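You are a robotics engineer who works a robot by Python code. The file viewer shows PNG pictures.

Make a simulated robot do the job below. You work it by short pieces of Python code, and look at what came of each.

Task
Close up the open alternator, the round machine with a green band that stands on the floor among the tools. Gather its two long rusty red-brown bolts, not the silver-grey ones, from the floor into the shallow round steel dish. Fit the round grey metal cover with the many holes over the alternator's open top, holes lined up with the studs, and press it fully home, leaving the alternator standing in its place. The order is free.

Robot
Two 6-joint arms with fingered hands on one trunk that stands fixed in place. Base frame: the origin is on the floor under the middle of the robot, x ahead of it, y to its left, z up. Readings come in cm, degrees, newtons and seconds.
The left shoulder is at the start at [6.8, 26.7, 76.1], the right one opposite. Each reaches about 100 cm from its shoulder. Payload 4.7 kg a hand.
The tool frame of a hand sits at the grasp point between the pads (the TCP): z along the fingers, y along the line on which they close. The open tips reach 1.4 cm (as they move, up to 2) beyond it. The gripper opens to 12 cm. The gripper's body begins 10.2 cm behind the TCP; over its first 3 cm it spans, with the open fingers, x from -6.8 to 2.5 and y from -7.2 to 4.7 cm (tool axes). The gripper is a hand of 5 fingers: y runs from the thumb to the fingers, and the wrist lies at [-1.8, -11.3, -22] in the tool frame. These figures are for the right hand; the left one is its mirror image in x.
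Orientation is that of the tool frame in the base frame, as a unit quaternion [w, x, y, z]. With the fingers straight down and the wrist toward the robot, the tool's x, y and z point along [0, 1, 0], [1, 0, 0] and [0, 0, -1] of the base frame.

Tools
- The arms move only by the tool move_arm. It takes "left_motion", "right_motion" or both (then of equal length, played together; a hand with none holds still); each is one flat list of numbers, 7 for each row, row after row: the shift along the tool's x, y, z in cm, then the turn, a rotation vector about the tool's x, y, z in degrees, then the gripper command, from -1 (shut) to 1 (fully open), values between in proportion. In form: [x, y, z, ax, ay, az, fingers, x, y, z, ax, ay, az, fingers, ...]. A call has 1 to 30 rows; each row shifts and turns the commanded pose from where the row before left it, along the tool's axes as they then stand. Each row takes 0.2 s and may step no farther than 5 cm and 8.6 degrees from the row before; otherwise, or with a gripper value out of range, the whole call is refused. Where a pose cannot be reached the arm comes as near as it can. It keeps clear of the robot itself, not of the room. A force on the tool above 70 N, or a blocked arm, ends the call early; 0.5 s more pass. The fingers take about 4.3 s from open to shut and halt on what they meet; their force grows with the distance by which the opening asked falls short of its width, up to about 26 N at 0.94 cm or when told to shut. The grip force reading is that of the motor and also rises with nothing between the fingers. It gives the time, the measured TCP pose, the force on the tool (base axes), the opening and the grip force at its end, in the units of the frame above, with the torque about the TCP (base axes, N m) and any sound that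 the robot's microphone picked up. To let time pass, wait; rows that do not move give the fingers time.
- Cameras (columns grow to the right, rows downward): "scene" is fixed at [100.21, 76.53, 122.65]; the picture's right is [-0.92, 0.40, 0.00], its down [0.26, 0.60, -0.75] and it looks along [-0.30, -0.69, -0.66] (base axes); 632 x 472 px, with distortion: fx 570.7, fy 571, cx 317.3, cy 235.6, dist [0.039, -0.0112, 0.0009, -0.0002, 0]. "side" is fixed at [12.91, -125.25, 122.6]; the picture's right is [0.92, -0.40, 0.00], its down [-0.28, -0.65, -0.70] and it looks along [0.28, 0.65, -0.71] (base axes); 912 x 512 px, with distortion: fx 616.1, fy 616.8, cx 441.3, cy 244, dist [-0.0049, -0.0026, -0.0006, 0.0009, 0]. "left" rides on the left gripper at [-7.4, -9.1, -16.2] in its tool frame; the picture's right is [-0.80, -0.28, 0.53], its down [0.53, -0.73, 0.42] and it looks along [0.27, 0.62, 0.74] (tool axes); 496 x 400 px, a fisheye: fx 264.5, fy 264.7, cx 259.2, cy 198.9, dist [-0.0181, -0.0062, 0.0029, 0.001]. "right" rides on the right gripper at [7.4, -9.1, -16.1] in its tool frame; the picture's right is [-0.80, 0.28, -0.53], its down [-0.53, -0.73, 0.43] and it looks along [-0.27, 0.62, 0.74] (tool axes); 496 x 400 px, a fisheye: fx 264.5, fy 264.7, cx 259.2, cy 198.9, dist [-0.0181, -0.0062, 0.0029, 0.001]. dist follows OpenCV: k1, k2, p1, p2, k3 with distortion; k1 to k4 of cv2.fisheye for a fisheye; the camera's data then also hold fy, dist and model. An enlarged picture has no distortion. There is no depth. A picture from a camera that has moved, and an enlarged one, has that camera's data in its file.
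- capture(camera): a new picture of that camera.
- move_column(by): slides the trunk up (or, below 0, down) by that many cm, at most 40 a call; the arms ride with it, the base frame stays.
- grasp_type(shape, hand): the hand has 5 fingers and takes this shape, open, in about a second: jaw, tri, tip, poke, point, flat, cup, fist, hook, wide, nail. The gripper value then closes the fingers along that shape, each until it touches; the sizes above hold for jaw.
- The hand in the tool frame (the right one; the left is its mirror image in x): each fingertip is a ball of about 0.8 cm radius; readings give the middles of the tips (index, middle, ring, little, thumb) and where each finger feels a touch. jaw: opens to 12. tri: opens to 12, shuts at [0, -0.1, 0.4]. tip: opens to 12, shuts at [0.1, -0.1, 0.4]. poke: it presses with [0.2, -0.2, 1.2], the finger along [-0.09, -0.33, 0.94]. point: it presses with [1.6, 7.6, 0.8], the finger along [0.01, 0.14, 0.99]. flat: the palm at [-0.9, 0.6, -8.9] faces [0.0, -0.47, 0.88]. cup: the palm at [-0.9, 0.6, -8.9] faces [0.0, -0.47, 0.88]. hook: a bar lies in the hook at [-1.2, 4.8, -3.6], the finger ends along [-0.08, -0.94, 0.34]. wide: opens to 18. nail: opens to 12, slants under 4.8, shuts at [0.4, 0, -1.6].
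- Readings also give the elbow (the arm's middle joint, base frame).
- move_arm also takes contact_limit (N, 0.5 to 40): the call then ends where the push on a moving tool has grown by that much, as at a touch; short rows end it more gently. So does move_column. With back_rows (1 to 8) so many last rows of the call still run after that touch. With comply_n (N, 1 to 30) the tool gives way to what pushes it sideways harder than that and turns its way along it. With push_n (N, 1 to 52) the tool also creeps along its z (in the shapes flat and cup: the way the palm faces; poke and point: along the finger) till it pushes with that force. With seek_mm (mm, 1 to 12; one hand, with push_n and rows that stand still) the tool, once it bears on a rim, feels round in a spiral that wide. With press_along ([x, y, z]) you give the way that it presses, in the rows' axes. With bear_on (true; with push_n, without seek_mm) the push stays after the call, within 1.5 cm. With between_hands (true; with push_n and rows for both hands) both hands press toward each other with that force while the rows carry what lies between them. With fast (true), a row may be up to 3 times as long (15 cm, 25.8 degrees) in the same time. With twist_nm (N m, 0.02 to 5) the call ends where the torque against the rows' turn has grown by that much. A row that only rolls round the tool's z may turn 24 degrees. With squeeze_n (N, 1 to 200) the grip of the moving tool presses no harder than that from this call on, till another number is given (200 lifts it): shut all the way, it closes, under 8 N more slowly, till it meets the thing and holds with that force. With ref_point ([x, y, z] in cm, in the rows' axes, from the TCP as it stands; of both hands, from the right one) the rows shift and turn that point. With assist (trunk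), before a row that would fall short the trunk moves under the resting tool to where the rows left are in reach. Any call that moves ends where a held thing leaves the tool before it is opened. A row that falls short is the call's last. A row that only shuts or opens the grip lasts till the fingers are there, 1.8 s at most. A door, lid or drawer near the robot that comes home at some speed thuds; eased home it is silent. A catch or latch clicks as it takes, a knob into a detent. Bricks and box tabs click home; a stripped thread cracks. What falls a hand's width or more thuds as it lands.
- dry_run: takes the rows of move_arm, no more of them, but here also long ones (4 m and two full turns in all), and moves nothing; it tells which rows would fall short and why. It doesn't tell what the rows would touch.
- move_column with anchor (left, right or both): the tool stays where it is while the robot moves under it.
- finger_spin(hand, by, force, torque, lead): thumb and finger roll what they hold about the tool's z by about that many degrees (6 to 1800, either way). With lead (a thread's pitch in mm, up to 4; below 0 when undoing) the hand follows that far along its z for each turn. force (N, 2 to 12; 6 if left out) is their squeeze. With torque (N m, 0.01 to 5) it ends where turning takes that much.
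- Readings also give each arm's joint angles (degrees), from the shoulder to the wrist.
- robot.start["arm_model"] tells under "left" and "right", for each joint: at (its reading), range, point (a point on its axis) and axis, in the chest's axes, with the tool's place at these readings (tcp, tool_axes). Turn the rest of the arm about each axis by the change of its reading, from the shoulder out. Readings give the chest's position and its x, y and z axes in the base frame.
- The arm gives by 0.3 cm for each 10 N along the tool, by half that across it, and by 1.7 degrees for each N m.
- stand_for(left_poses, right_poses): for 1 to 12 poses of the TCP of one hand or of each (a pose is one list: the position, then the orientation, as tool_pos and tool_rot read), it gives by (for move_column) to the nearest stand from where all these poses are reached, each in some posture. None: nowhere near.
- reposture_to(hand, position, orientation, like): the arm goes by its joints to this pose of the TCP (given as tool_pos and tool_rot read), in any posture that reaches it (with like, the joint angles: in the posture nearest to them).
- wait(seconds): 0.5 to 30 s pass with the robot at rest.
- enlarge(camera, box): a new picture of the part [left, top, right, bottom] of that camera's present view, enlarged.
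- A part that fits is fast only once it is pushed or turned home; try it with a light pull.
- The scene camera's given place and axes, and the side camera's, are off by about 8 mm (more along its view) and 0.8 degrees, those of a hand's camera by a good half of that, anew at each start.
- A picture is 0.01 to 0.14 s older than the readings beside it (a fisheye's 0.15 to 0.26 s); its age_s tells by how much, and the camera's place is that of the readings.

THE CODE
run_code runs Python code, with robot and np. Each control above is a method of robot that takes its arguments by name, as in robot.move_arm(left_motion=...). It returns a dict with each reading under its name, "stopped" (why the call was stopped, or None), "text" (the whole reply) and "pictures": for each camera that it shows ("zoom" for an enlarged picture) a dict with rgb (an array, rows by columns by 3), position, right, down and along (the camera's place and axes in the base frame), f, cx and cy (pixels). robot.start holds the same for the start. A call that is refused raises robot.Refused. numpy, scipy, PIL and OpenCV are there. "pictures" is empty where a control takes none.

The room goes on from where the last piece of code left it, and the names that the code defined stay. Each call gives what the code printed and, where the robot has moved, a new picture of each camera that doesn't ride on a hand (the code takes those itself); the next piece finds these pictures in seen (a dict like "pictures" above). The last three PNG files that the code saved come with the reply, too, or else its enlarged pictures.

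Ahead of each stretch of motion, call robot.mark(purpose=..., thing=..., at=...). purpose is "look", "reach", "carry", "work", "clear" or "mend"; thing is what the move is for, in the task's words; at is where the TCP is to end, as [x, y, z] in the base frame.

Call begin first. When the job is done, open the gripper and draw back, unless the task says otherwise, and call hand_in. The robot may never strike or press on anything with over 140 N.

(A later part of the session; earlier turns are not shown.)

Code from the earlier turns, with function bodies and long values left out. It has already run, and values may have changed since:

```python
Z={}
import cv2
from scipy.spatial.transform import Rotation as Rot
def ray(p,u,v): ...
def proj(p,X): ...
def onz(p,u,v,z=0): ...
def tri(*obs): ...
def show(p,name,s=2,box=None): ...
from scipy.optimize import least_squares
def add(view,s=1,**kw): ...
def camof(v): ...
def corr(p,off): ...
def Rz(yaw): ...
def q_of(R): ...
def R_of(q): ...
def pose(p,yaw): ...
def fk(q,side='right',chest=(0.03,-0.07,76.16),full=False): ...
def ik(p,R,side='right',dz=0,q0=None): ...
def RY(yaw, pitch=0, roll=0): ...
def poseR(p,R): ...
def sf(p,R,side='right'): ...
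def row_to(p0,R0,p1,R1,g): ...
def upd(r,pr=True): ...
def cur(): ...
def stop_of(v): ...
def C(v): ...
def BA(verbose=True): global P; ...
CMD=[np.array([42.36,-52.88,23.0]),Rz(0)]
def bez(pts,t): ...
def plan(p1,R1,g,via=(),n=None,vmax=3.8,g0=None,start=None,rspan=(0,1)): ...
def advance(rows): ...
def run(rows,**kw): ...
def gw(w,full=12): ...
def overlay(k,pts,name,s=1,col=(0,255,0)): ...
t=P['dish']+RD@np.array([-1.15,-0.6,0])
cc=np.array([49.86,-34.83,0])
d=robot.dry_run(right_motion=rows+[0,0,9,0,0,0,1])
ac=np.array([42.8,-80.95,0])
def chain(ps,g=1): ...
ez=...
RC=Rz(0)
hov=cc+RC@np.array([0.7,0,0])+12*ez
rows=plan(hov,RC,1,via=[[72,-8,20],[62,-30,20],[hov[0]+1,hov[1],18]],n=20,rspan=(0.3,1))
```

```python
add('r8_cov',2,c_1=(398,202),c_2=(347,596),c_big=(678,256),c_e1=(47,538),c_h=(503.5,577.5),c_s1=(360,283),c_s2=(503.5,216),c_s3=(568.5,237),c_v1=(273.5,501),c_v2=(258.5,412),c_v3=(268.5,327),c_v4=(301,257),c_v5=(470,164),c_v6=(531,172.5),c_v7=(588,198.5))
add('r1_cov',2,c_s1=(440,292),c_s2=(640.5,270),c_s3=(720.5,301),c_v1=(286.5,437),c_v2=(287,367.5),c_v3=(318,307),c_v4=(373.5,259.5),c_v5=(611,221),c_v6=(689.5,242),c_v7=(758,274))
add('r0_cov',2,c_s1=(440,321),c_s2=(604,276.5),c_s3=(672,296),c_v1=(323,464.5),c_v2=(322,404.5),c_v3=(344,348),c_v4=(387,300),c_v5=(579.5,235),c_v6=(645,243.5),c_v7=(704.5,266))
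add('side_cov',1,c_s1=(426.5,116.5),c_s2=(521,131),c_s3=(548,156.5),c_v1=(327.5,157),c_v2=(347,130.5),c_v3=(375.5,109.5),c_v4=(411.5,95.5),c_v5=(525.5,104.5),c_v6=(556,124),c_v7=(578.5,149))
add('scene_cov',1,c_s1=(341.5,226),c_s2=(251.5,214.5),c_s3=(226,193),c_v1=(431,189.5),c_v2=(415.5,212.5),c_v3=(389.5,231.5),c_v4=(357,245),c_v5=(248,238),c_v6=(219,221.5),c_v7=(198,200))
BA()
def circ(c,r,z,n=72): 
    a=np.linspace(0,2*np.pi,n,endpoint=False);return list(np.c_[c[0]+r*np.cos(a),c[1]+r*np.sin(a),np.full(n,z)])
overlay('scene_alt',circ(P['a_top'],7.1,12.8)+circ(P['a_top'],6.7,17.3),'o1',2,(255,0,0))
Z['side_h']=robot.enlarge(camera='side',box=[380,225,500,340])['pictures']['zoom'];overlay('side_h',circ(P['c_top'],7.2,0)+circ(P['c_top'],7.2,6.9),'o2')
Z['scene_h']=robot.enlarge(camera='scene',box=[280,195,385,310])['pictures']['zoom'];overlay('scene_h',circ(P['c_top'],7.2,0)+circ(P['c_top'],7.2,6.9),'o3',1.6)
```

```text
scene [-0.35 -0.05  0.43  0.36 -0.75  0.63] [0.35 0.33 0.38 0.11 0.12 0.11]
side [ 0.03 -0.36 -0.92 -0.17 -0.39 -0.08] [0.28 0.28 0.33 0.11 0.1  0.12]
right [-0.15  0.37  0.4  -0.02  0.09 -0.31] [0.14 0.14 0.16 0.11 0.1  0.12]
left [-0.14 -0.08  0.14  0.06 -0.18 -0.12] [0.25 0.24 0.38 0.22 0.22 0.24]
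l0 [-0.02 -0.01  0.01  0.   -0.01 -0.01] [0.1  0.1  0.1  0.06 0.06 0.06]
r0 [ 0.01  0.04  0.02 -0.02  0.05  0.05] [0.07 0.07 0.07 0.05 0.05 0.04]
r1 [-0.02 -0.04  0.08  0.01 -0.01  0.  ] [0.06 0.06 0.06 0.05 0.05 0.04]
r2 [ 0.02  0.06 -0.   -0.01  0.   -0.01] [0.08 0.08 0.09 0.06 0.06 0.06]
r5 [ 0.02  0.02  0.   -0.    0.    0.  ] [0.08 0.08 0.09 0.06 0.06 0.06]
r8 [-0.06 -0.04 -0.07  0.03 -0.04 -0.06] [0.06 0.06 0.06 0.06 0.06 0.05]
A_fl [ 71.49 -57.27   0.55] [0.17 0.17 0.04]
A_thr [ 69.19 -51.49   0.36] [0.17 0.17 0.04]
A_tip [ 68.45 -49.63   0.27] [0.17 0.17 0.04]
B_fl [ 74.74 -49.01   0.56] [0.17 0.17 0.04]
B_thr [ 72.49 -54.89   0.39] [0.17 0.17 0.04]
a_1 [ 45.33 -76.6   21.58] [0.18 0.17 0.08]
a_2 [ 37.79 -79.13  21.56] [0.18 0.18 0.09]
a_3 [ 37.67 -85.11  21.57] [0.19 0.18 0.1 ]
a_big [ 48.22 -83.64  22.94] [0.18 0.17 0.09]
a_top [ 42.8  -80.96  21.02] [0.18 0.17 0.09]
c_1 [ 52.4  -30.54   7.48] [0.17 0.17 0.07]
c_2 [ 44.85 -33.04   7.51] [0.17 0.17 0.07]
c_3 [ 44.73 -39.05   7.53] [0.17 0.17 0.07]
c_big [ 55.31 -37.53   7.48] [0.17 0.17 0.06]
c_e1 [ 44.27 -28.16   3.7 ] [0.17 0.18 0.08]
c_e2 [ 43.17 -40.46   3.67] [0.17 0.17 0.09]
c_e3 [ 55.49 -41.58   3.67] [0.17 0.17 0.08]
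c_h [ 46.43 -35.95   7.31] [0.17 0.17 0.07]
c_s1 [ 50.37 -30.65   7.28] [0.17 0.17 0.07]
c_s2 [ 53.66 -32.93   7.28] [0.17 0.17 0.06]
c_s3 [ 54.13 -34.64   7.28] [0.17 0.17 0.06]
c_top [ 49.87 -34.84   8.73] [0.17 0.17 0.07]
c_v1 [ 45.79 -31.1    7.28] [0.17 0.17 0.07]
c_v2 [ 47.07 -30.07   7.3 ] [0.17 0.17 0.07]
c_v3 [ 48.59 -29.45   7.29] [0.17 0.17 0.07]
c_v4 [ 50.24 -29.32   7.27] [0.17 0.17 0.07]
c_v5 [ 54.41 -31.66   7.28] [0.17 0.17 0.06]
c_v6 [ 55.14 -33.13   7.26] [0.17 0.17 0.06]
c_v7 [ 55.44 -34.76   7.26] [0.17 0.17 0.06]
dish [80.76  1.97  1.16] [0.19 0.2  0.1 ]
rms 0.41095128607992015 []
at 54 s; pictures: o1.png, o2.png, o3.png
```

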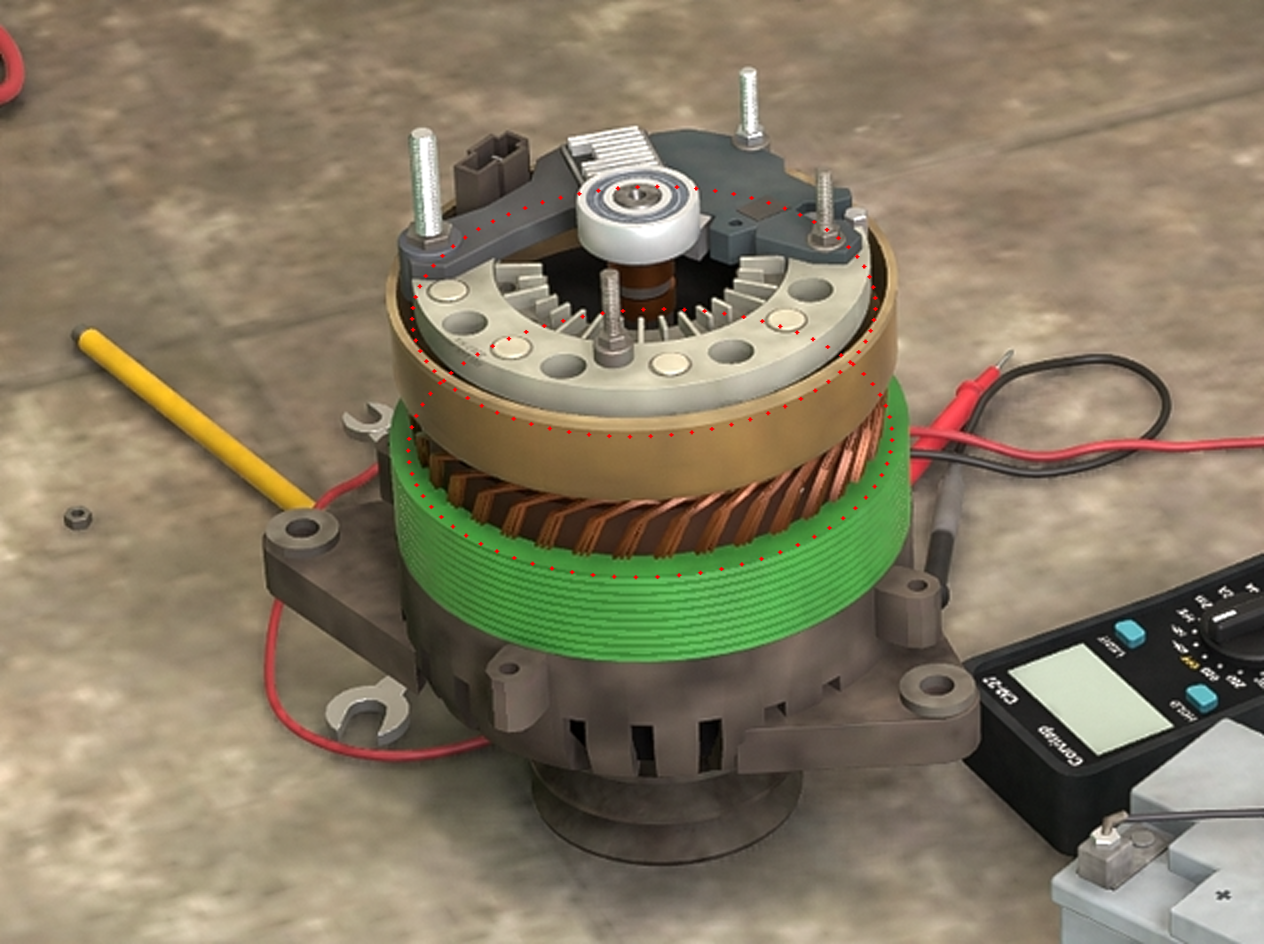

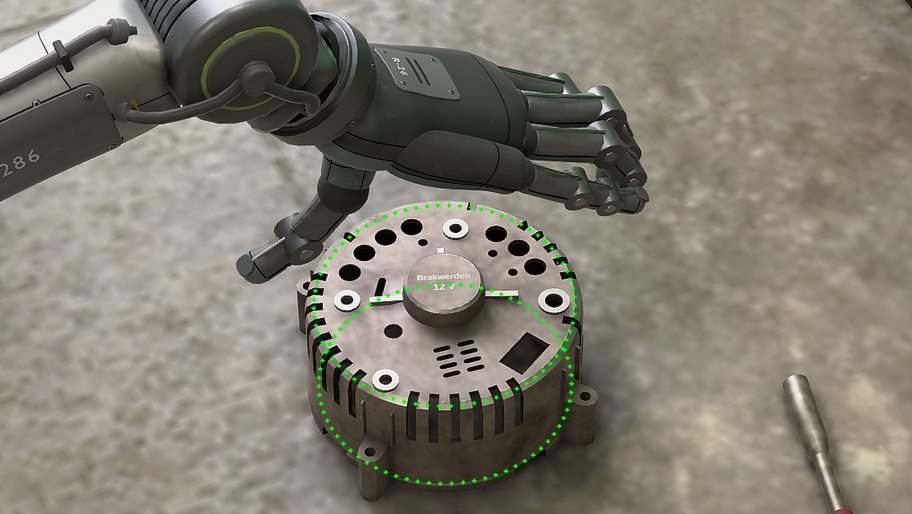

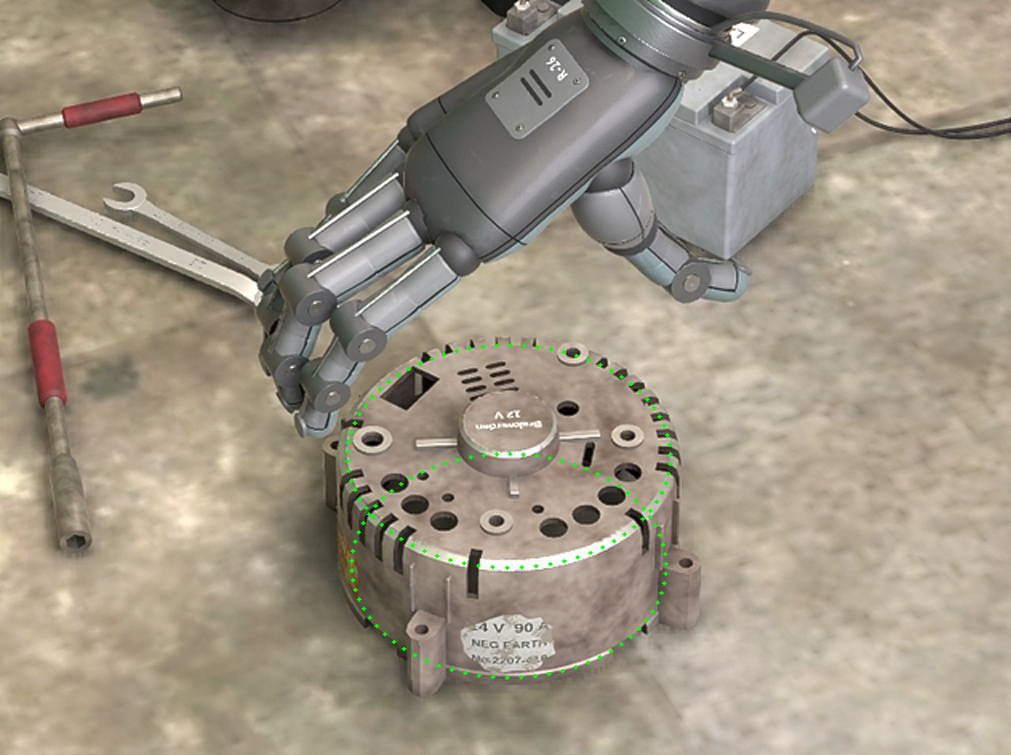

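```python
c8=C('r8_cov')
def fitc(Q):
    Q=np.array(Q)[:,:2];s=np.linalg.lstsq(np.c_[2*Q,np.ones(len(Q))],(Q**2).sum(1),rcond=None)[0];return s[:2],np.sqrt(s[2]+s[:2]@s[:2])
h2=lambda u,v:((u+.5)/2-.5,(v+.5)/2-.5)
print('top',fitc([onz(c8,*h2(u,v),8.73) for u,v in [(463,380),(535,289),(632,395),(555,485),(490,455),(600,320)]]))
print('base r',[np.linalg.norm((onz(c8,*h2(u,v),7.28)-P['c_top'])[:2]).round(2) for u,v in [(424,400),(445,462),(515,507),(440,338)]])
c1=C('r1_cov')
print('base r',[np.linalg.norm((onz(c1,*h2(u,v),7.28)-P['c_top'])[:2]).round(2) for u,v in [(615,498),(540,480),(690,477)]])
for z in (8.4,8.5,8.55): print('chamfer r',z,[np.linalg.norm((onz(c,*h2(u,v),z)-P['c_top'])[:2]).round(2) for c,u,v in [(c8,449,385),(c1,615,469)]])
for u,v in [(420,281),(628,286),(402,548)]:
    q=onz(c8,*h2(u,v),7.55)-P['c_top'];print('rib',np.degrees(np.arctan2(q[1],q[0])).round(1),np.hypot(*q[:2]).round(2))
for yaw in (12,16,22):
    R_=Rz(yaw)
    print(yaw,robot.dry_run(right_motion=chain([(cc+8.5*ez,R_),(cc+[2,-8,28],R_),(ac+35*ez,R_),(ac+20*ez,R_)]))['text'].split('\n')[0],ik(ac+21*ez,R_,dz=-4,q0=[-10,60,0,70,80,-35,-20])[:2],ik(ac+35*ez,R_,dz=-4,q0=[-10,60,0,70,80,-35,-20])[:2])
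overlay('scene_alt',circ(P['a_top'],7.6,13.3)+circ(P['a_top'],7.25,18.0),'o1',2,(255,0,0))
```

```text
top (array([ 49.85, -34.89]), np.float64(2.017034551037998))
base r [np.float64(2.15), np.float64(2.18), np.float64(2.26), np.float64(2.13)]
base r [np.float64(2.18), np.float64(2.21), np.float64(2.18)]
chamfer r 8.4 [np.float64(2.09), np.float64(2.08)]
chamfer r 8.5 [np.float64(2.14), np.float64(2.14)]
chamfer r 8.55 [np.float64(2.17), np.float64(2.17)]
rib 70.3 3.29
rib -22.9 4.12
rib 162.9 4.06
12 every row is in reach (array([ -3.56,  64.42,   0.  ,  54.83, 104.63, -50.59, -62.85]), 0.0) (array([-14.37,  81.61,   0.  ,  70.21, 116.61, -47.32, -51.58]), 0.0)
16 every row is in reach (array([ -1.76,  64.15,   0.  ,  51.89, 105.97, -54.1 , -68.6 ]), 0.0) (array([-12.38,  80.78,   0.  ,  67.88, 117.63, -51.16, -56.88]), 0.0)
22 every row is in reach (array([  1.3 ,  63.69,   0.  ,  47.09, 106.89, -59.65, -76.73]), 0.0) (array([ -9.13,  79.49,   0.  ,  64.23, 118.15, -57.19, -64.1 ]), 0.0)
at 54 s; pictures: scene, side, o1.png
```

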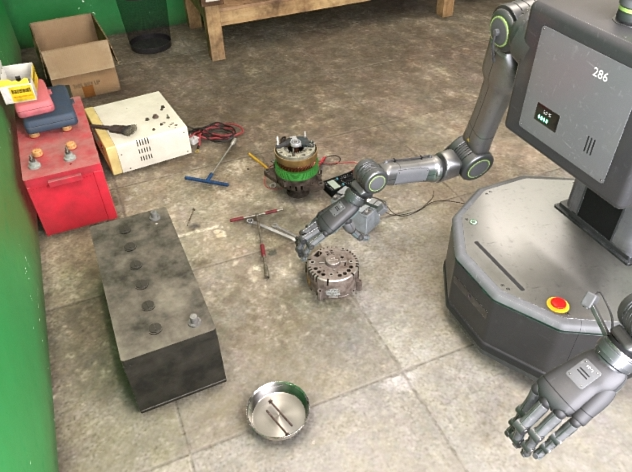

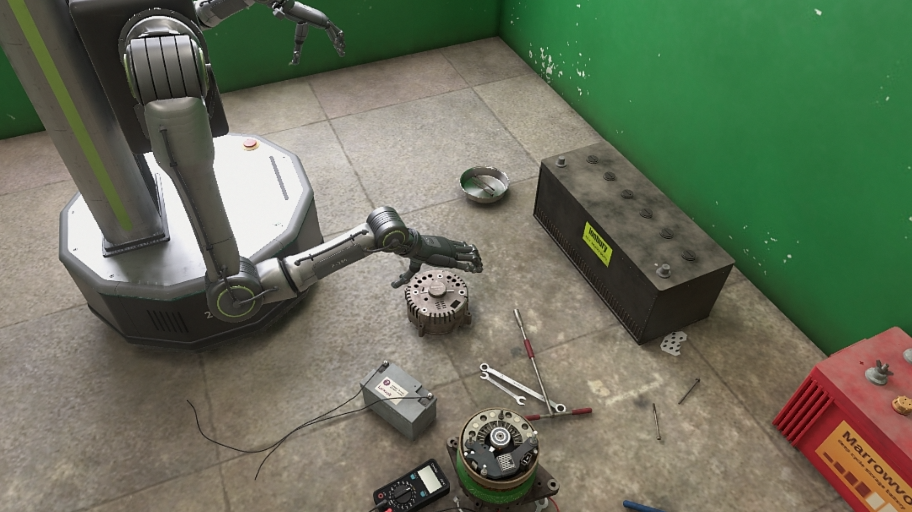

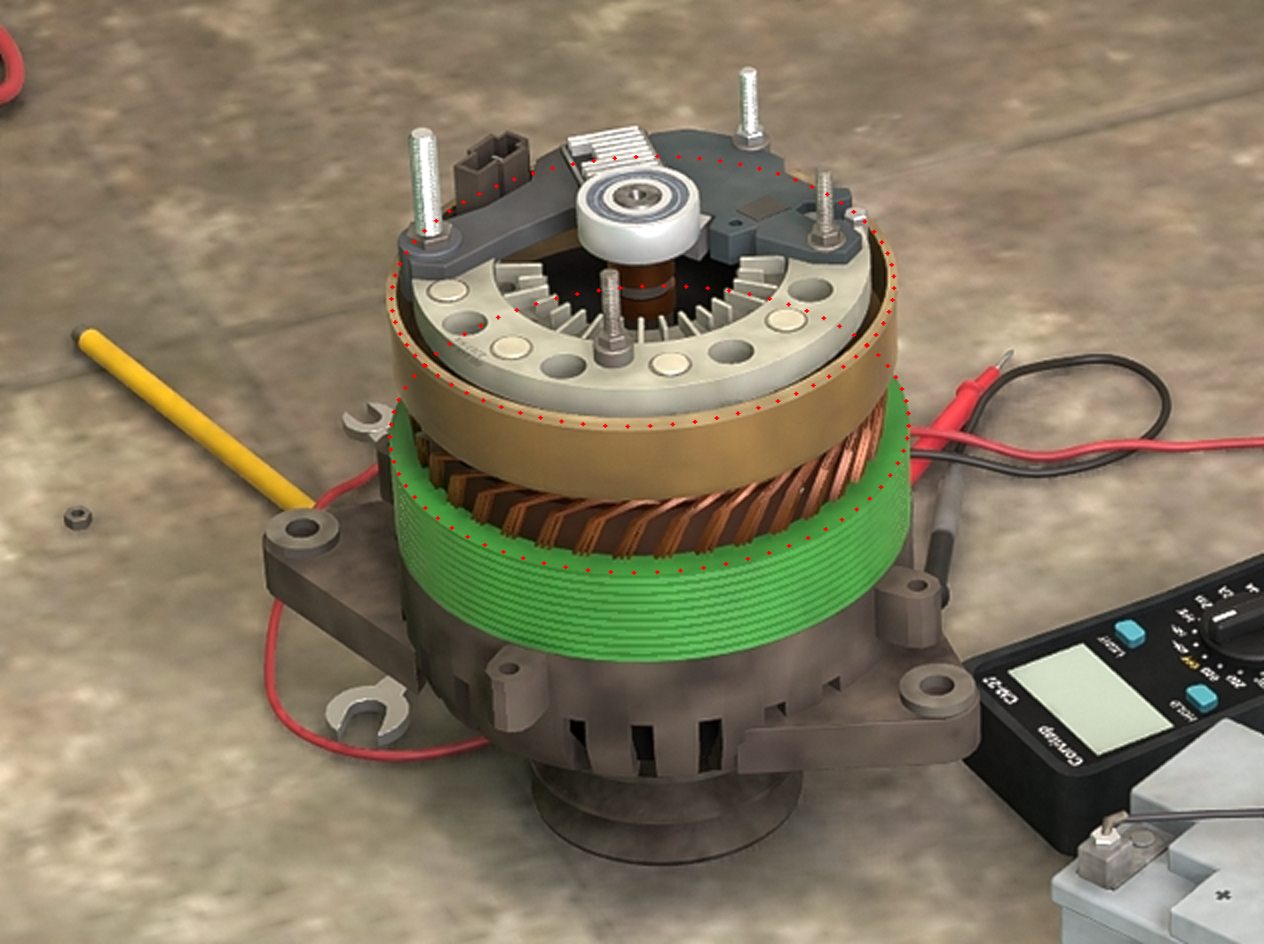

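```python
RC=Rz(17);cc=np.array([49.86,-34.85,0])
t=cc+RC@np.array([0.15,0.05,0])+9.6*ez
robot.mark(purpose='reach',thing='round grey metal cover, by its hub',at=[float(t[0]),float(t[1]),8.7])
upd(robot.grasp_type(shape='tri',hand='right'))
r=run(plan(t,RC,gw(5.8),n=11))
Z['r9']=robot.capture(camera='right')['pictures']['right'];show(Z['r9'],'r8')
show(robot.enlarge(camera='scene',box=[285,205,385,310])['pictures']['zoom'],'o3',1.6)
```

```text
t: 54.7
right_tool_pos: [49.9, -34.16, 11.91]
right_tool_rot: [-0.002, 0.707, 0.707, 0.0]
right_contact_force: [0.0, 0.5, 0.0]
right_ft_torque: [-0.02, -0.01, 0.0]
right_grip_width: 11.47
right_grip_force: 0.1
right_shape: tri
right_fingertips: [[1.04, 6.44, 0.54], [-0.99, 7.2, 0.28], [-3.16, -0.79, -6.13], [-4.46, -1.0, -6.65], [0.18, -7.06, 0.19]]
right_joint angles: [-5.7, 13.5, 0.0, 107.3, 12.4, -64.4, 2.7]
right_elbow: [5.57, -36.32, 30.65]
trunk travel left (down, up): [-19.8, 74.2]
chest position: [0.14, 0.0, 72.26]
t: 57.4
right_tool_pos: [49.92, -34.72, 9.47]
right_tool_rot: [0.001, 0.596, 0.803, -0.002]
right_contact_force: [-0.6, 0.2, 1.0]
right_ft_torque: [0.02, -0.02, 0.01]
right_grip_width: 5.82
right_grip_force: 0.0
right_shape: tri
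right_fingertips: [[1.01, 3.77, 0.5], [-1.04, 3.74, 0.4], [-2.91, -0.8, -6.62], [-4.2, -1.0, -7.29], [0.06, -3.84, 0.26]]
right_joint angles: [-4.5, 17.8, 0.0, 100.7, 28.1, -60.1, -17.2]
right_elbow: [6.71, -39.76, 31.29]
right joints allow a turn about the tool's z of: [20.0, -120.0]
trunk travel left (down, up): [-19.8, 74.2]
chest position: [0.14, -0.01, 72.26]
meas-cmd [ 0.06 -0.03 -0.13] [-0.25  0.04 -0.17]
at 57 s; pictures: scene, side, r8.png, o3.png
```

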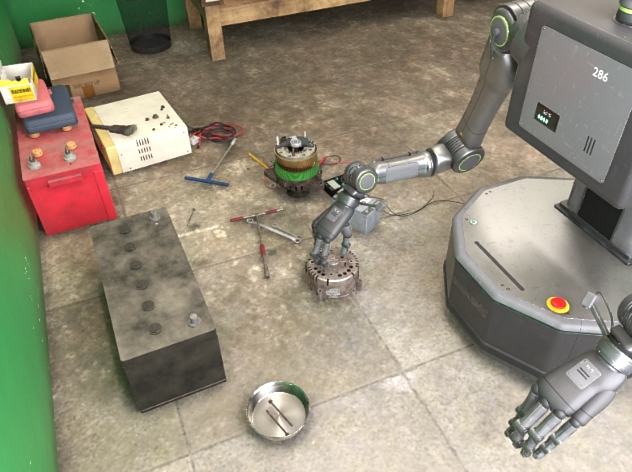

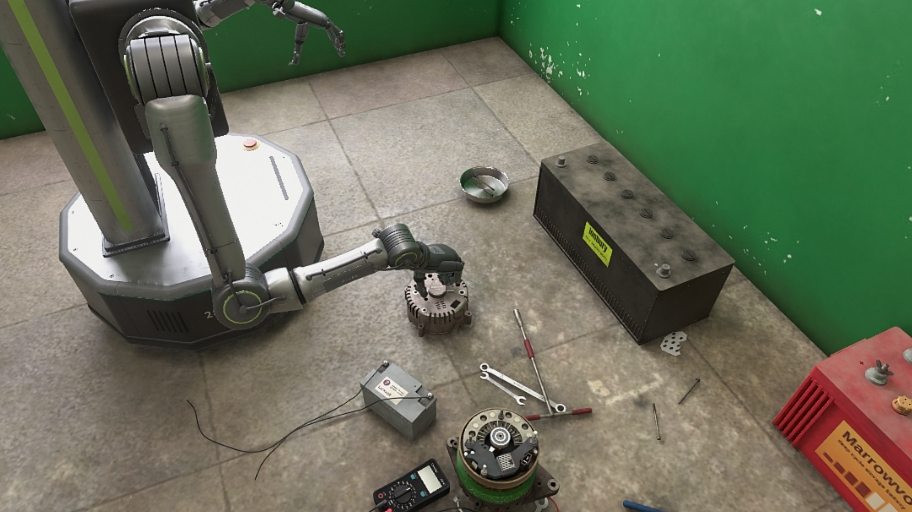

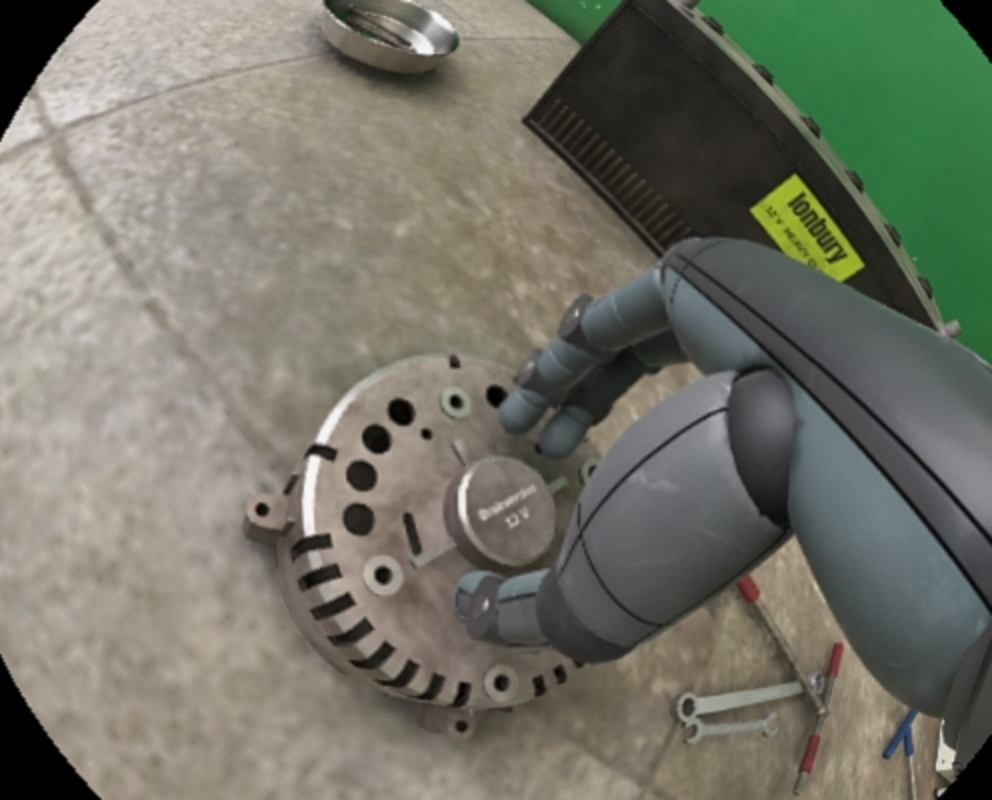

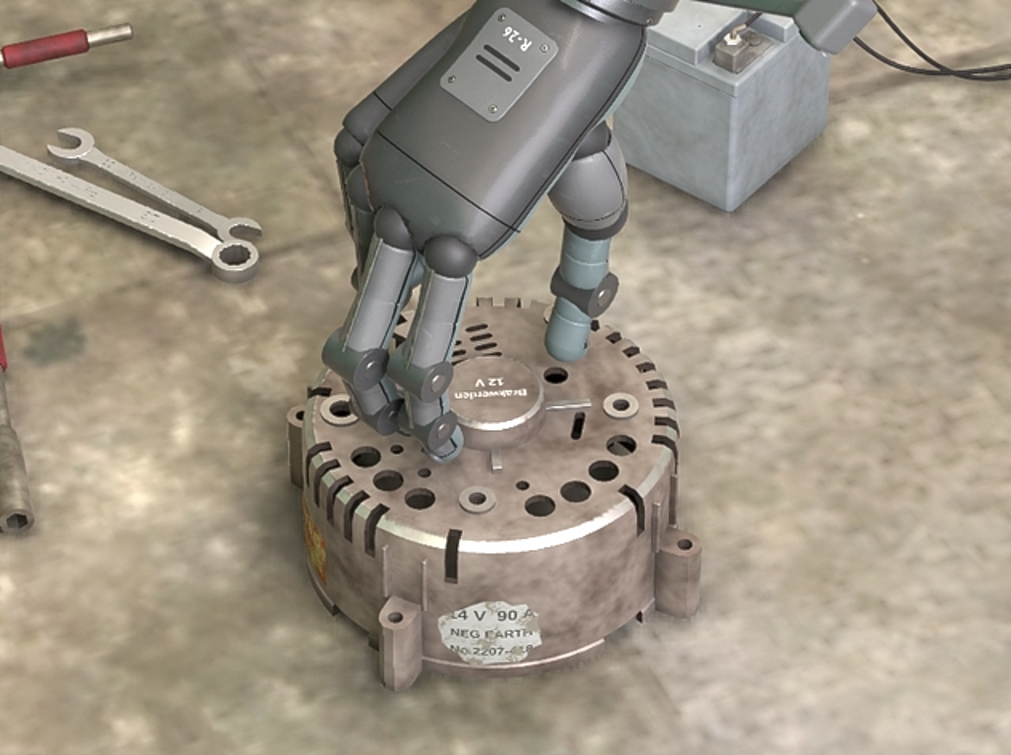

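```python
t=cc+RC@np.array([-0.03,0.03,0])+8.55*ez
r=run(plan(t,RC,gw(5.2),n=4),contact_limit=3)
r=run([0,0,0,0,0,0,-1]*3,push_n=4)
Z['r10_cov']=robot.enlarge(camera='right',box=[125,175,320,370])['pictures']['zoom'];overlay('r10_cov',[P[n] for n in P if n[0]=='c'],'o',2)
show(robot.enlarge(camera='scene',box=[285,205,385,310])['pictures']['zoom'],'o3',1.6)
```

```text
t: 59.3
right_tool_pos: [49.92, -34.88, 8.63]
right_tool_rot: [0.0, 0.596, 0.803, -0.001]
right_contact_force: [-1.5, 1.0, 2.4]
right_ft_torque: [0.02, 0.0, 0.01]
right_grip_width: 5.26
right_grip_force: 0.1
right_shape: tri
right_fingertips: [[0.96, 3.38, 0.5], [-0.9, 3.4, 0.35], [-2.91, -0.8, -6.62], [-4.2, -1.0, -7.29], [-0.03, -3.5, 0.32]]
right_touch: [[1.48, 3.53, 1.34], -, -, -, [0.52, -4.02, 1.38]]
right_joint angles: [-4.4, 17.7, 0.0, 99.0, 28.4, -58.8, -18.0]
right_elbow: [7.14, -39.64, 31.35]
right joints allow a turn about the tool's z of: [20.0, -120.0]
trunk travel left (down, up): [-19.9, 74.1]
chest position: [0.13, 0.0, 72.26]
stopped in row 4 (right hand): the force on the tool changed by as much as was asked; the commanded pose now lies on the row's line, as far along as the tool got
meas-cmd [ 0.02 -0.01  0.08] [-0.09  0.07 -0.17]
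t: 61.9
right_tool_pos: [49.67, -34.88, 8.66]
right_tool_rot: [0.0, 0.597, 0.802, -0.002]
right_contact_force: [-5.3, -1.7, 3.8]
right_mean force: [-3.22, -1.24, 3.59]
right_ft_torque: [-0.01, 0.07, -0.06]
right_grip_width: 3.49
right_grip_force: 26.1
right_shape: tri
right_fingertips: [[0.97, 2.78, 0.39], [-1.05, 2.82, 0.42], [-2.94, -0.79, -7.59], [-4.44, -0.77, -8.28], [0.07, -2.45, 0.22]]
right_touch: [[1.01, 2.24, 0.54], [-0.87, 2.35, 0.42], -, -, [0.11, -1.91, 0.44]]
right_joint angles: [-4.5, 17.7, 0.0, 99.1, 28.2, -59.0, -17.8]
right_elbow: [6.76, -39.47, 31.28]
right joints allow a turn about the tool's z of: [20.0, -120.0]
trunk travel left (down, up): [-19.9, 74.1]
chest position: [0.12, 0.0, 72.26]
meas-cmd [-0.23 -0.01  0.11] [-0.18  0.14 -0.33]
at 62 s; pictures: scene, side, o.png, o3.png
```

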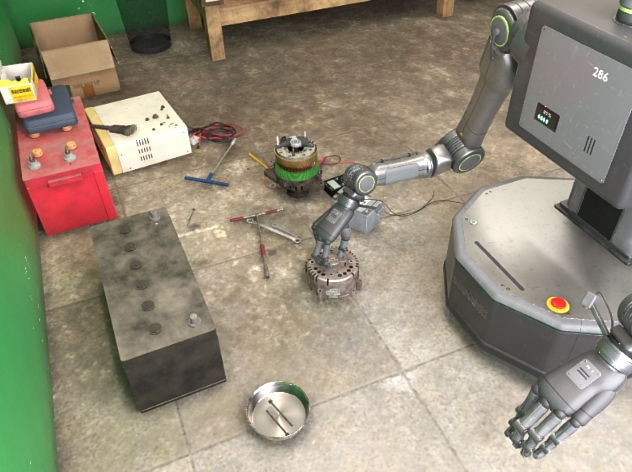

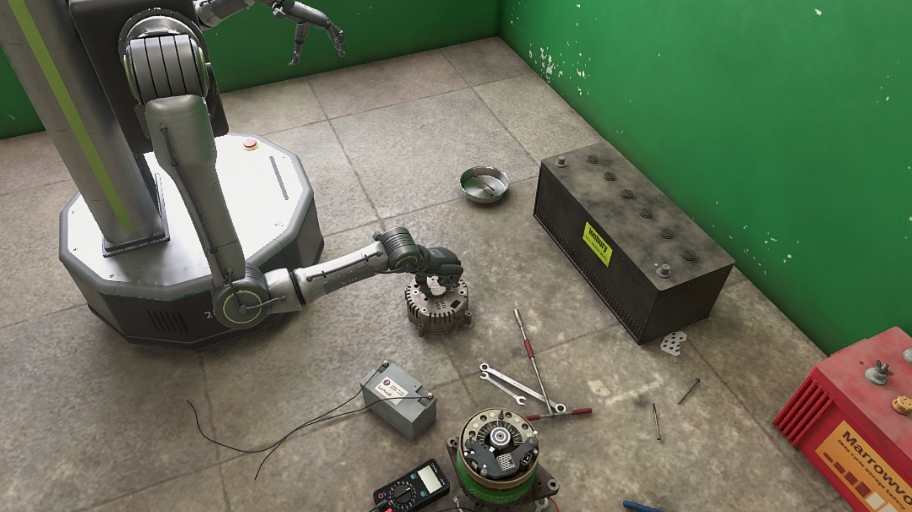

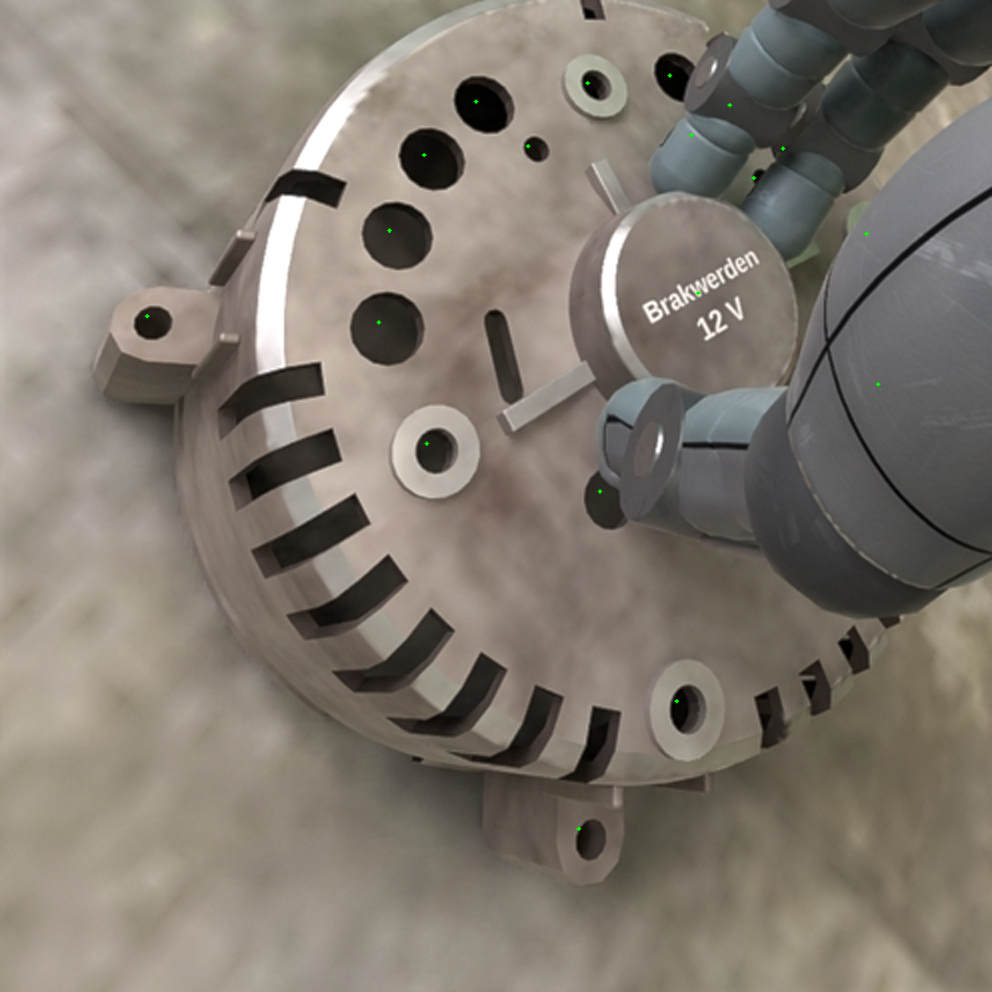

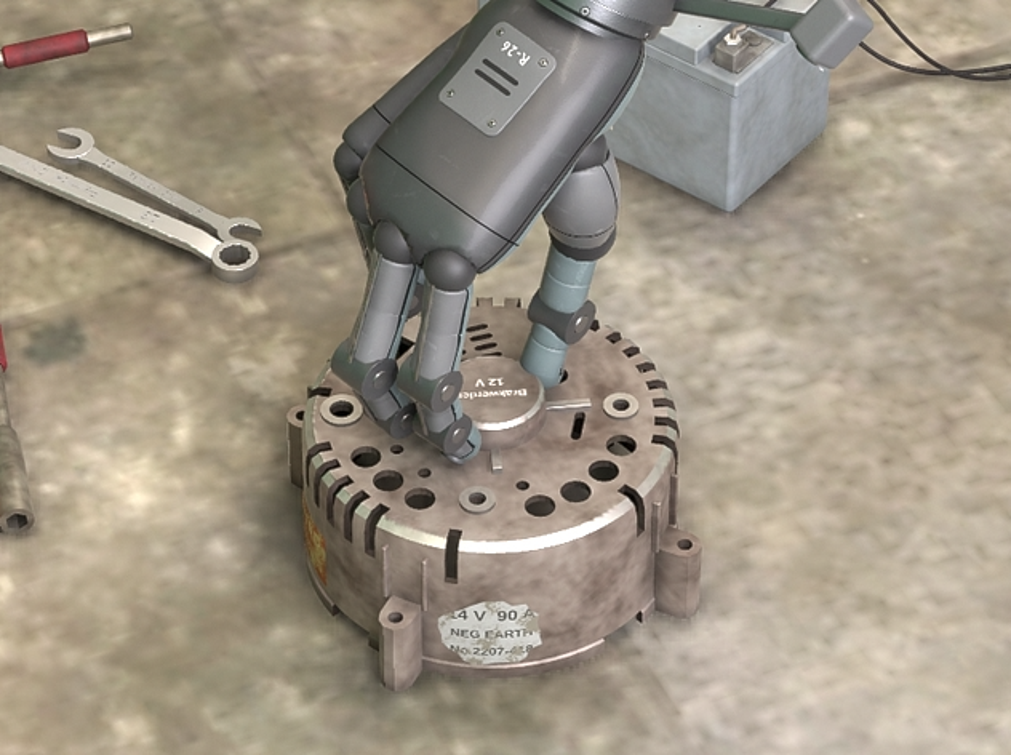

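```python
F10=dict(c_1=(595,86),c_2=(436,451),c_3=(686,709),c_e1=(153,323),c_e2=(591,839),c_s1=(536,149),c_v1=(387.5,328.5),c_v2=(397.5,235.5),c_v3=(432,159),c_v4=(483.5,104.5))
add('r10_cov',2,**F10)
CMD[0][2]=8.62
robot.mark(purpose='carry',thing='round grey metal cover onto the alternator',at=[42.8,-80.95,21.9])
r=run(plan(CMD[0]+3*ez,RC,-1,n=6))
def hz(name):
    Z[name]=robot.enlarge(camera='right',box=[125,175,320,370])['pictures']['zoom'];return Z[name]
def track(ref,new,pts,w=22,sr=30):
    a=cv2.cvtColor(np.ascontiguousarray(Z[ref]['rgb']),cv2.COLOR_RGB2GRAY).astype(np.float32);b=cv2.cvtColor(np.ascontiguousarray(Z[new]['rgb']),cv2.COLOR_RGB2GRAY).astype(np.float32)
    pad=w+sr;a=cv2.copyMakeBorder(a,pad,pad,pad,pad,cv2.BORDER_REPLICATE);b=cv2.copyMakeBorder(b,pad,pad,pad,pad,cv2.BORDER_REPLICATE)
    out={}
    for n,(u,v) in pts.items():
        iu,iv=int(round(u))+pad,int(round(v))+pad
        m=cv2.matchTemplate(b[iv-w-sr:iv+w+sr+1,iu-w-sr:iu+w+sr+1],a[iv-w:iv+w+1,iu-w:iu+w+1],cv2.TM_CCOEFF_NORMED)
        j,i=np.unravel_index(m[1:-1,1:-1].argmax(),m[1:-1,1:-1].shape);i+=1;j+=1
        dx=.5*(m[j,i-1]-m[j,i+1])/(m[j,i-1]-2*m[j,i]+m[j,i+1]);dy=.5*(m[j-1,i]-m[j+1,i])/(m[j-1,i]-2*m[j,i]+m[j+1,i])
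        out[n]=(u+i-sr+dx,v+j-sr+dy,float(m[j,i]))
    return out
F10h={n:h2(*v) for n,v in F10.items()}
hz('r11_cov');tr=track('r10_cov','r11_cov',F10h)
print({n:(np.array(tr[n][:2])-F10h[n],round(tr[n][2],2)) for n in tr})
show(Z['r11_cov'],'o')
```

```text
t: 63.9
right_tool_pos: [49.77, -34.88, 11.44]
right_tool_rot: [-0.001, 0.596, 0.803, -0.002]
right_contact_force: [0.2, 0.1, -4.4]
right_ft_torque: [-0.03, -0.03, -0.01]
right_grip_width: 3.46
right_grip_force: 25.9
right_shape: tri
right_fingertips: [[0.97, 2.78, 0.39], [-1.05, 2.82, 0.42], [-3.03, -0.49, -7.86], [-4.42, -0.56, -8.46], [-0.09, -2.35, 0.29]]
right_touch: [[0.86, 2.27, 0.57], [-0.91, 2.4, 0.55], -, -, [-0.07, -1.69, 0.42]]
right_joint angles: [-4.5, 19.0, 0.0, 104.0, 28.2, -63.0, -15.1]
right_elbow: [6.57, -40.74, 31.91]
right joints allow a turn about the tool's z of: [30.0, -110.0]
trunk travel left (down, up): [-19.9, 74.1]
chest position: [0.17, -0.03, 72.26]
meas-cmd [-0.13 -0.01 -0.18] [-0.12  0.23 -0.17]
{'c_1': (array([-7.22,  4.02]), 0.98), 'c_2': (array([5.  , 4.95]), 0.99), 'c_3': (array([11.56, -2.96]), 0.98), 'c_e1': (array([-0.97, 15.43]), 0.95), 'c_e2': (array([14.51,  3.05]), 0.89), 'c_s1': (array([-4.85,  4.78]), 0.92), 'c_v1': (array([1.4, 7. ]), 0.98), 'c_v2': (array([-1.41,  7.45]), 0.95), 'c_v3': (array([-3.81,  7.09]), 0.81), 'c_v4': (array([-5.83,  6.07]), 0.96)}
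at 64 s; pictures: scene, side, o.png
```

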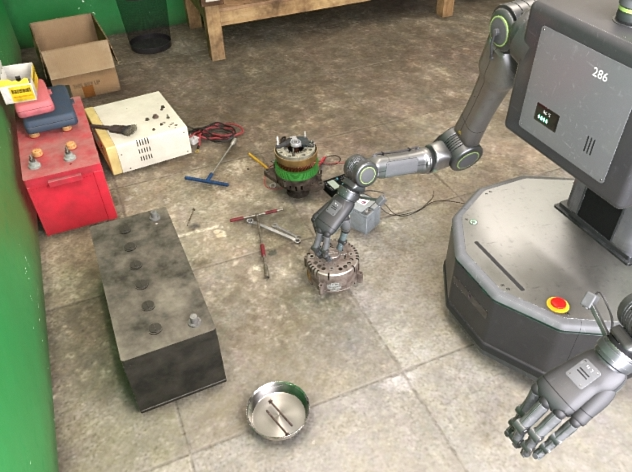

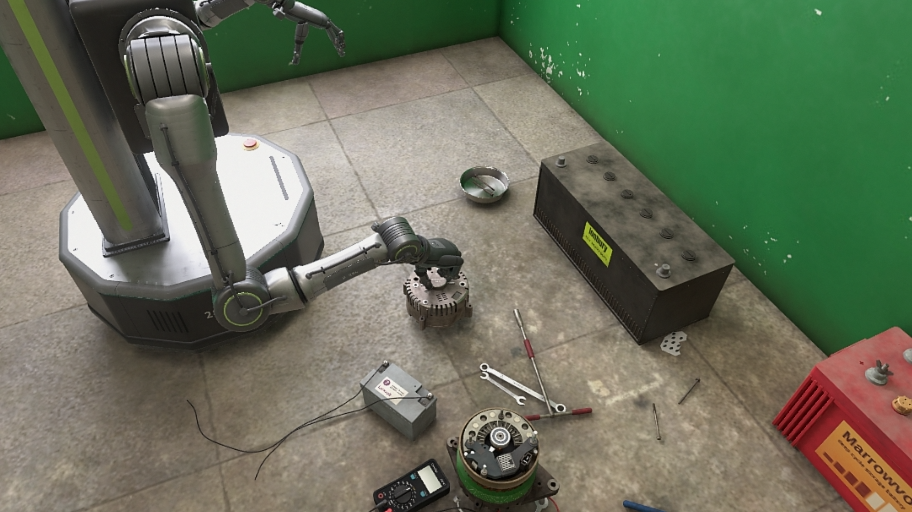

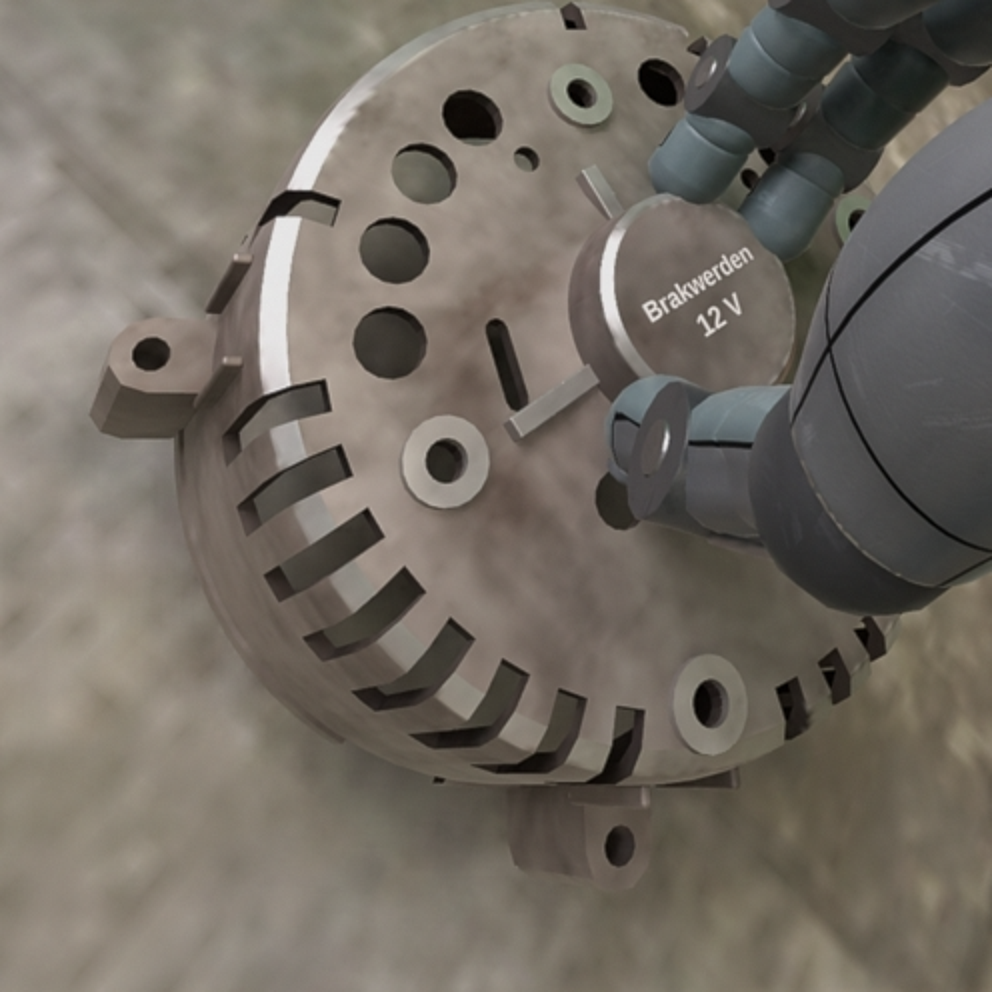

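```python
BA(False)
c0=np.array([P['c_top'][0],P['c_top'][1],P['c_top'][2]])
MOD={n:P[n]-c0 for n in P if n[0]=='c'}
def cpose(obs,x0=None):
    # obs: list (view,name,u,v); returns hub-top position and rotvec(deg) relative to floor pose
    cs={v:C(v) for v in {o[0] for o in obs}}
    def f(x):
        R=Rot.from_rotvec(np.radians(x[3:])).as_matrix()
        return np.concatenate([proj(cs[v],x[:3]+R@MOD[n])[0]-(a,b) for v,n,a,b in obs])
    s=least_squares(f,np.r_[cur()[0],0,0,0] if x0 is None else x0,loss='soft_l1');return s.x,float(np.sqrt((s.fun**2).mean()))
print('r10',cpose([('r10_cov',n,*F10h[n]) for n in F10h]))
print('r11',cpose([('r11_cov',n,*tr[n][:2]) for n in tr]))
F11={n:h2(*v) for n,v in dict(c_1=(581.5,94),c_2=(446,461),c_3=(709.5,704),c_e1=(150.5,354),c_e2=(620,845.5),c_s1=(526.5,159),c_v1=(390.5,343),c_v2=(394.5,250.5),c_v3=(424.5,173.5),c_v4=(472,117)).items()}
print('r11 manual',cpose([('r11_cov',n,*F11[n]) for n in F11]))
A=np.array([MOD['c_'+k][:2] for k in('1','2','3','big')]);B=np.array([P['a_'+k][:2] for k in('1','2','3','big')])
a0,b0=A-A.mean(0),B-B.mean(0);th=np.arctan2((a0[:,0]*b0[:,1]-a0[:,1]*b0[:,0]).sum(),(a0*b0).sum())
R2=np.array([[np.cos(th),-np.sin(th)],[np.sin(th),np.cos(th)]]);tc=B.mean(0)-R2@A.mean(0)
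print('goal yaw',np.degrees(th),'centre',tc,P['a_top'],'res',(A@R2.T+tc-B).ravel())
for v in ('r10_cov','r11_cov'):
    x,_=cpose([(v,n,*(F10h if v=='r10_cov' else F11)[n]) for n in F11]);print(v,x[:3]-C(v)['position'])
```

```text
scene [-0.38 -0.07  0.64  0.36 -0.77  0.62] [0.34 0.32 0.37 0.11 0.11 0.11]
side [ 0.15 -0.35 -0.74 -0.17 -0.4  -0.1 ] [0.27 0.27 0.31 0.1  0.1  0.12]
right [-0.13  0.35  0.53  0.    0.09 -0.33] [0.13 0.14 0.14 0.11 0.1  0.11]
left [-0.13 -0.1   0.11  0.08 -0.16 -0.13] [0.25 0.24 0.38 0.22 0.22 0.24]
l0 [-0.02 -0.01  0.01  0.   -0.01 -0.01] [0.1  0.1  0.1  0.06 0.06 0.06]
r0 [ 0.02  0.05  0.02 -0.02  0.05  0.04] [0.07 0.07 0.07 0.05 0.05 0.04]
r1 [ 0.01 -0.04  0.06  0.01 -0.01 -0.01] [0.06 0.05 0.05 0.05 0.05 0.04]
r10 [-0.11 -0.04  0.08 -0.   -0.01  0.03] [0.06 0.06 0.06 0.06 0.06 0.05]
r2 [ 0.01  0.06 -0.02 -0.01 -0.   -0.01] [0.08 0.08 0.09 0.06 0.06 0.06]
r5 [ 0.06  0.04 -0.01 -0.01  0.01 -0.  ] [0.07 0.07 0.09 0.06 0.06 0.06]
r8 [-0.01 -0.02 -0.1   0.03 -0.04 -0.07] [0.05 0.05 0.06 0.06 0.06 0.05]
rms 0.4137795816824269 []
r10 (array([ 49.96, -34.89,   8.73,   0.01,  -0.06,   0.06]), 0.18888942034424194)
r11 (array([ 50.09, -34.9 ,  11.66,  -1.7 ,   1.92,   2.67]), 0.2359954632735523)
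r11 manual (array([ 50.08, -34.91,  11.68,  -1.65,   1.9 ,   2.67]), 0.20595609089982325)
goal yaw -0.08522413583045327 centre [ 42.92 -80.92] [ 42.92 -80.96  21.  ] res [ 0.01 -0.02 -0.01  0.   -0.02 -0.01  0.01  0.02]
r10_cov [ 10.83  -4.25 -15.61]
r11_cov [ 11.    -4.18 -15.72]
at 64 s; pictures: none, as the robot has not moved
```

```python
GOAL=np.array([42.92,-80.93]);GYAW=-0.08
def corrected(x,z):
    Rc=Rot.from_rotvec(np.radians(x[3:])).as_matrix();dR=Rot.from_euler('z',GYAW,degrees=True).as_matrix()@Rc.T
    return np.r_[GOAL,z]+dR@(CMD[0]-x[:3]),dR@CMD[1]
x,_=cpose([('r11_cov',n,*F11[n]) for n in F11])
p1,R1=corrected(x,33.0)
rows=plan(p1,R1,-1,via=[[51,-36,28],[52,-48,40],[44,-80,38]],n=30)
print(plan.way[10:]);d=robot.dry_run(right_motion=rows);print(d['text'])
if 'every row is in reach' in d['text']:
    r=run(rows)
    hz('r12_cov');tr=track('r11_cov','r12_cov',F11)
    print({n:(np.array(tr[n][:2])-F11[n],round(tr[n][2],2)) for n in tr})
    x12,e=cpose([('r12_cov',n,*tr[n][:2]) for n in tr]);print(x12,e)
    def cpts(x): return [x[:3]+Rot.from_rotvec(np.radians(x[3:])).apply(m) for m in MOD.values()]
    apts=[P[n] for n in P if n[0]=='a']
    show(Z['r12_cov'],'o')
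    Z['side_12']=robot.enlarge(camera='side',box=[440,380,570,505])['pictures']['zoom'];overlay('side_12',cpts(x12)+apts,'o2',1.5)
    Z['scene_12']=robot.enlarge(camera='scene',box=[255,100,335,195])['pictures']['zoom'];overlay('scene_12',cpts(x12)+apts,'o3',2)
```

```text
[[ 50.41 -42.45  27.91]
 [ 50.25 -44.68  29.7 ]
 [ 50.   -47.15  31.27]
 [ 49.68 -49.81  32.62]
 [ 49.29 -52.59  33.74]
 [ 48.84 -55.45  34.64]
 [ 48.35 -58.32  35.33]
 [ 47.82 -61.17  35.83]
 [ 47.27 -63.96  36.15]
 [ 46.7  -66.66  36.32]
 [ 46.13 -69.21  36.34]
 [ 45.56 -71.6   36.23]
 [ 45.02 -73.8   36.  ]
 [ 44.5  -75.76  35.67]
 [ 44.02 -77.45  35.25]
 [ 43.59 -78.85  34.74]
 [ 43.23 -79.9   34.18]
 [ 42.95 -80.56  33.6 ]
 [ 42.79 -80.83  33.12]
 [ 42.74 -80.88  32.94]]
every row is in reach
right fingertips at the last pose, as now bent (base frame): [[45.2, -79.2, 32.7], [45.7, -81.2, 32.6], [42.7, -84.1, 40.6], [43.0, -85.5, 41.2], [40.5, -81.5, 32.5]]
t: 71.0
right_tool_pos: [42.74, -80.89, 32.96]
right_tool_rot: [0.005, 0.614, 0.789, 0.019]
right_contact_force: [0.3, 0.3, -5.7]
right_ft_torque: [0.01, 0.02, 0.0]
right_grip_width: 3.28
right_grip_force: 25.7
right_shape: tri
right_fingertips: [[1.13, 2.7, 0.51], [-1.01, 2.75, 0.33], [-3.03, -0.49, -7.86], [-4.42, -0.56, -8.46], [0.02, -2.33, 0.29]]
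right_touch: [[0.88, 2.3, 0.55], [-0.66, 2.34, 0.47], -, -, [-0.01, -1.7, 0.5]]
right_joint angles: [-13.0, 78.9, 0.0, 67.1, 119.4, -49.0, -58.3]
right_elbow: [5.13, -68.81, 63.9]
right joints allow a turn about the tool's z of: [20.0, -50.0]
trunk travel left (down, up): [-19.9, 74.1]
chest position: [0.15, -0.04, 72.16]
meas-cmd [ 0.   -0.01  0.02] [-0.24  0.15 -0.04]
{'c_1': (array([-3.02,  0.27]), 0.98), 'c_2': (array([-2.61,  0.24]), 0.97), 'c_3': (array([-2.08, -0.11]), 0.99), 'c_e1': (array([-3.44,  1.09]), 0.97), 'c_e2': (array([-2.06,  0.5 ]), 0.9), 'c_s1': (array([-2.99,  0.25]), 0.99), 'c_v1': (array([-2.93,  0.19]), 0.79), 'c_v2': (array([-2.73,  0.18]), 0.7), 'c_v3': (array([-3.19,  0.3 ]), 0.94), 'c_v4': (array([-3.14,  0.39]), 0.99)}
[ 43.01 -80.79  32.99  -0.16   0.47   0.34] 0.19674604150686104
at 71 s; pictures: scene, side, o.png, o2.png, o3.png
```

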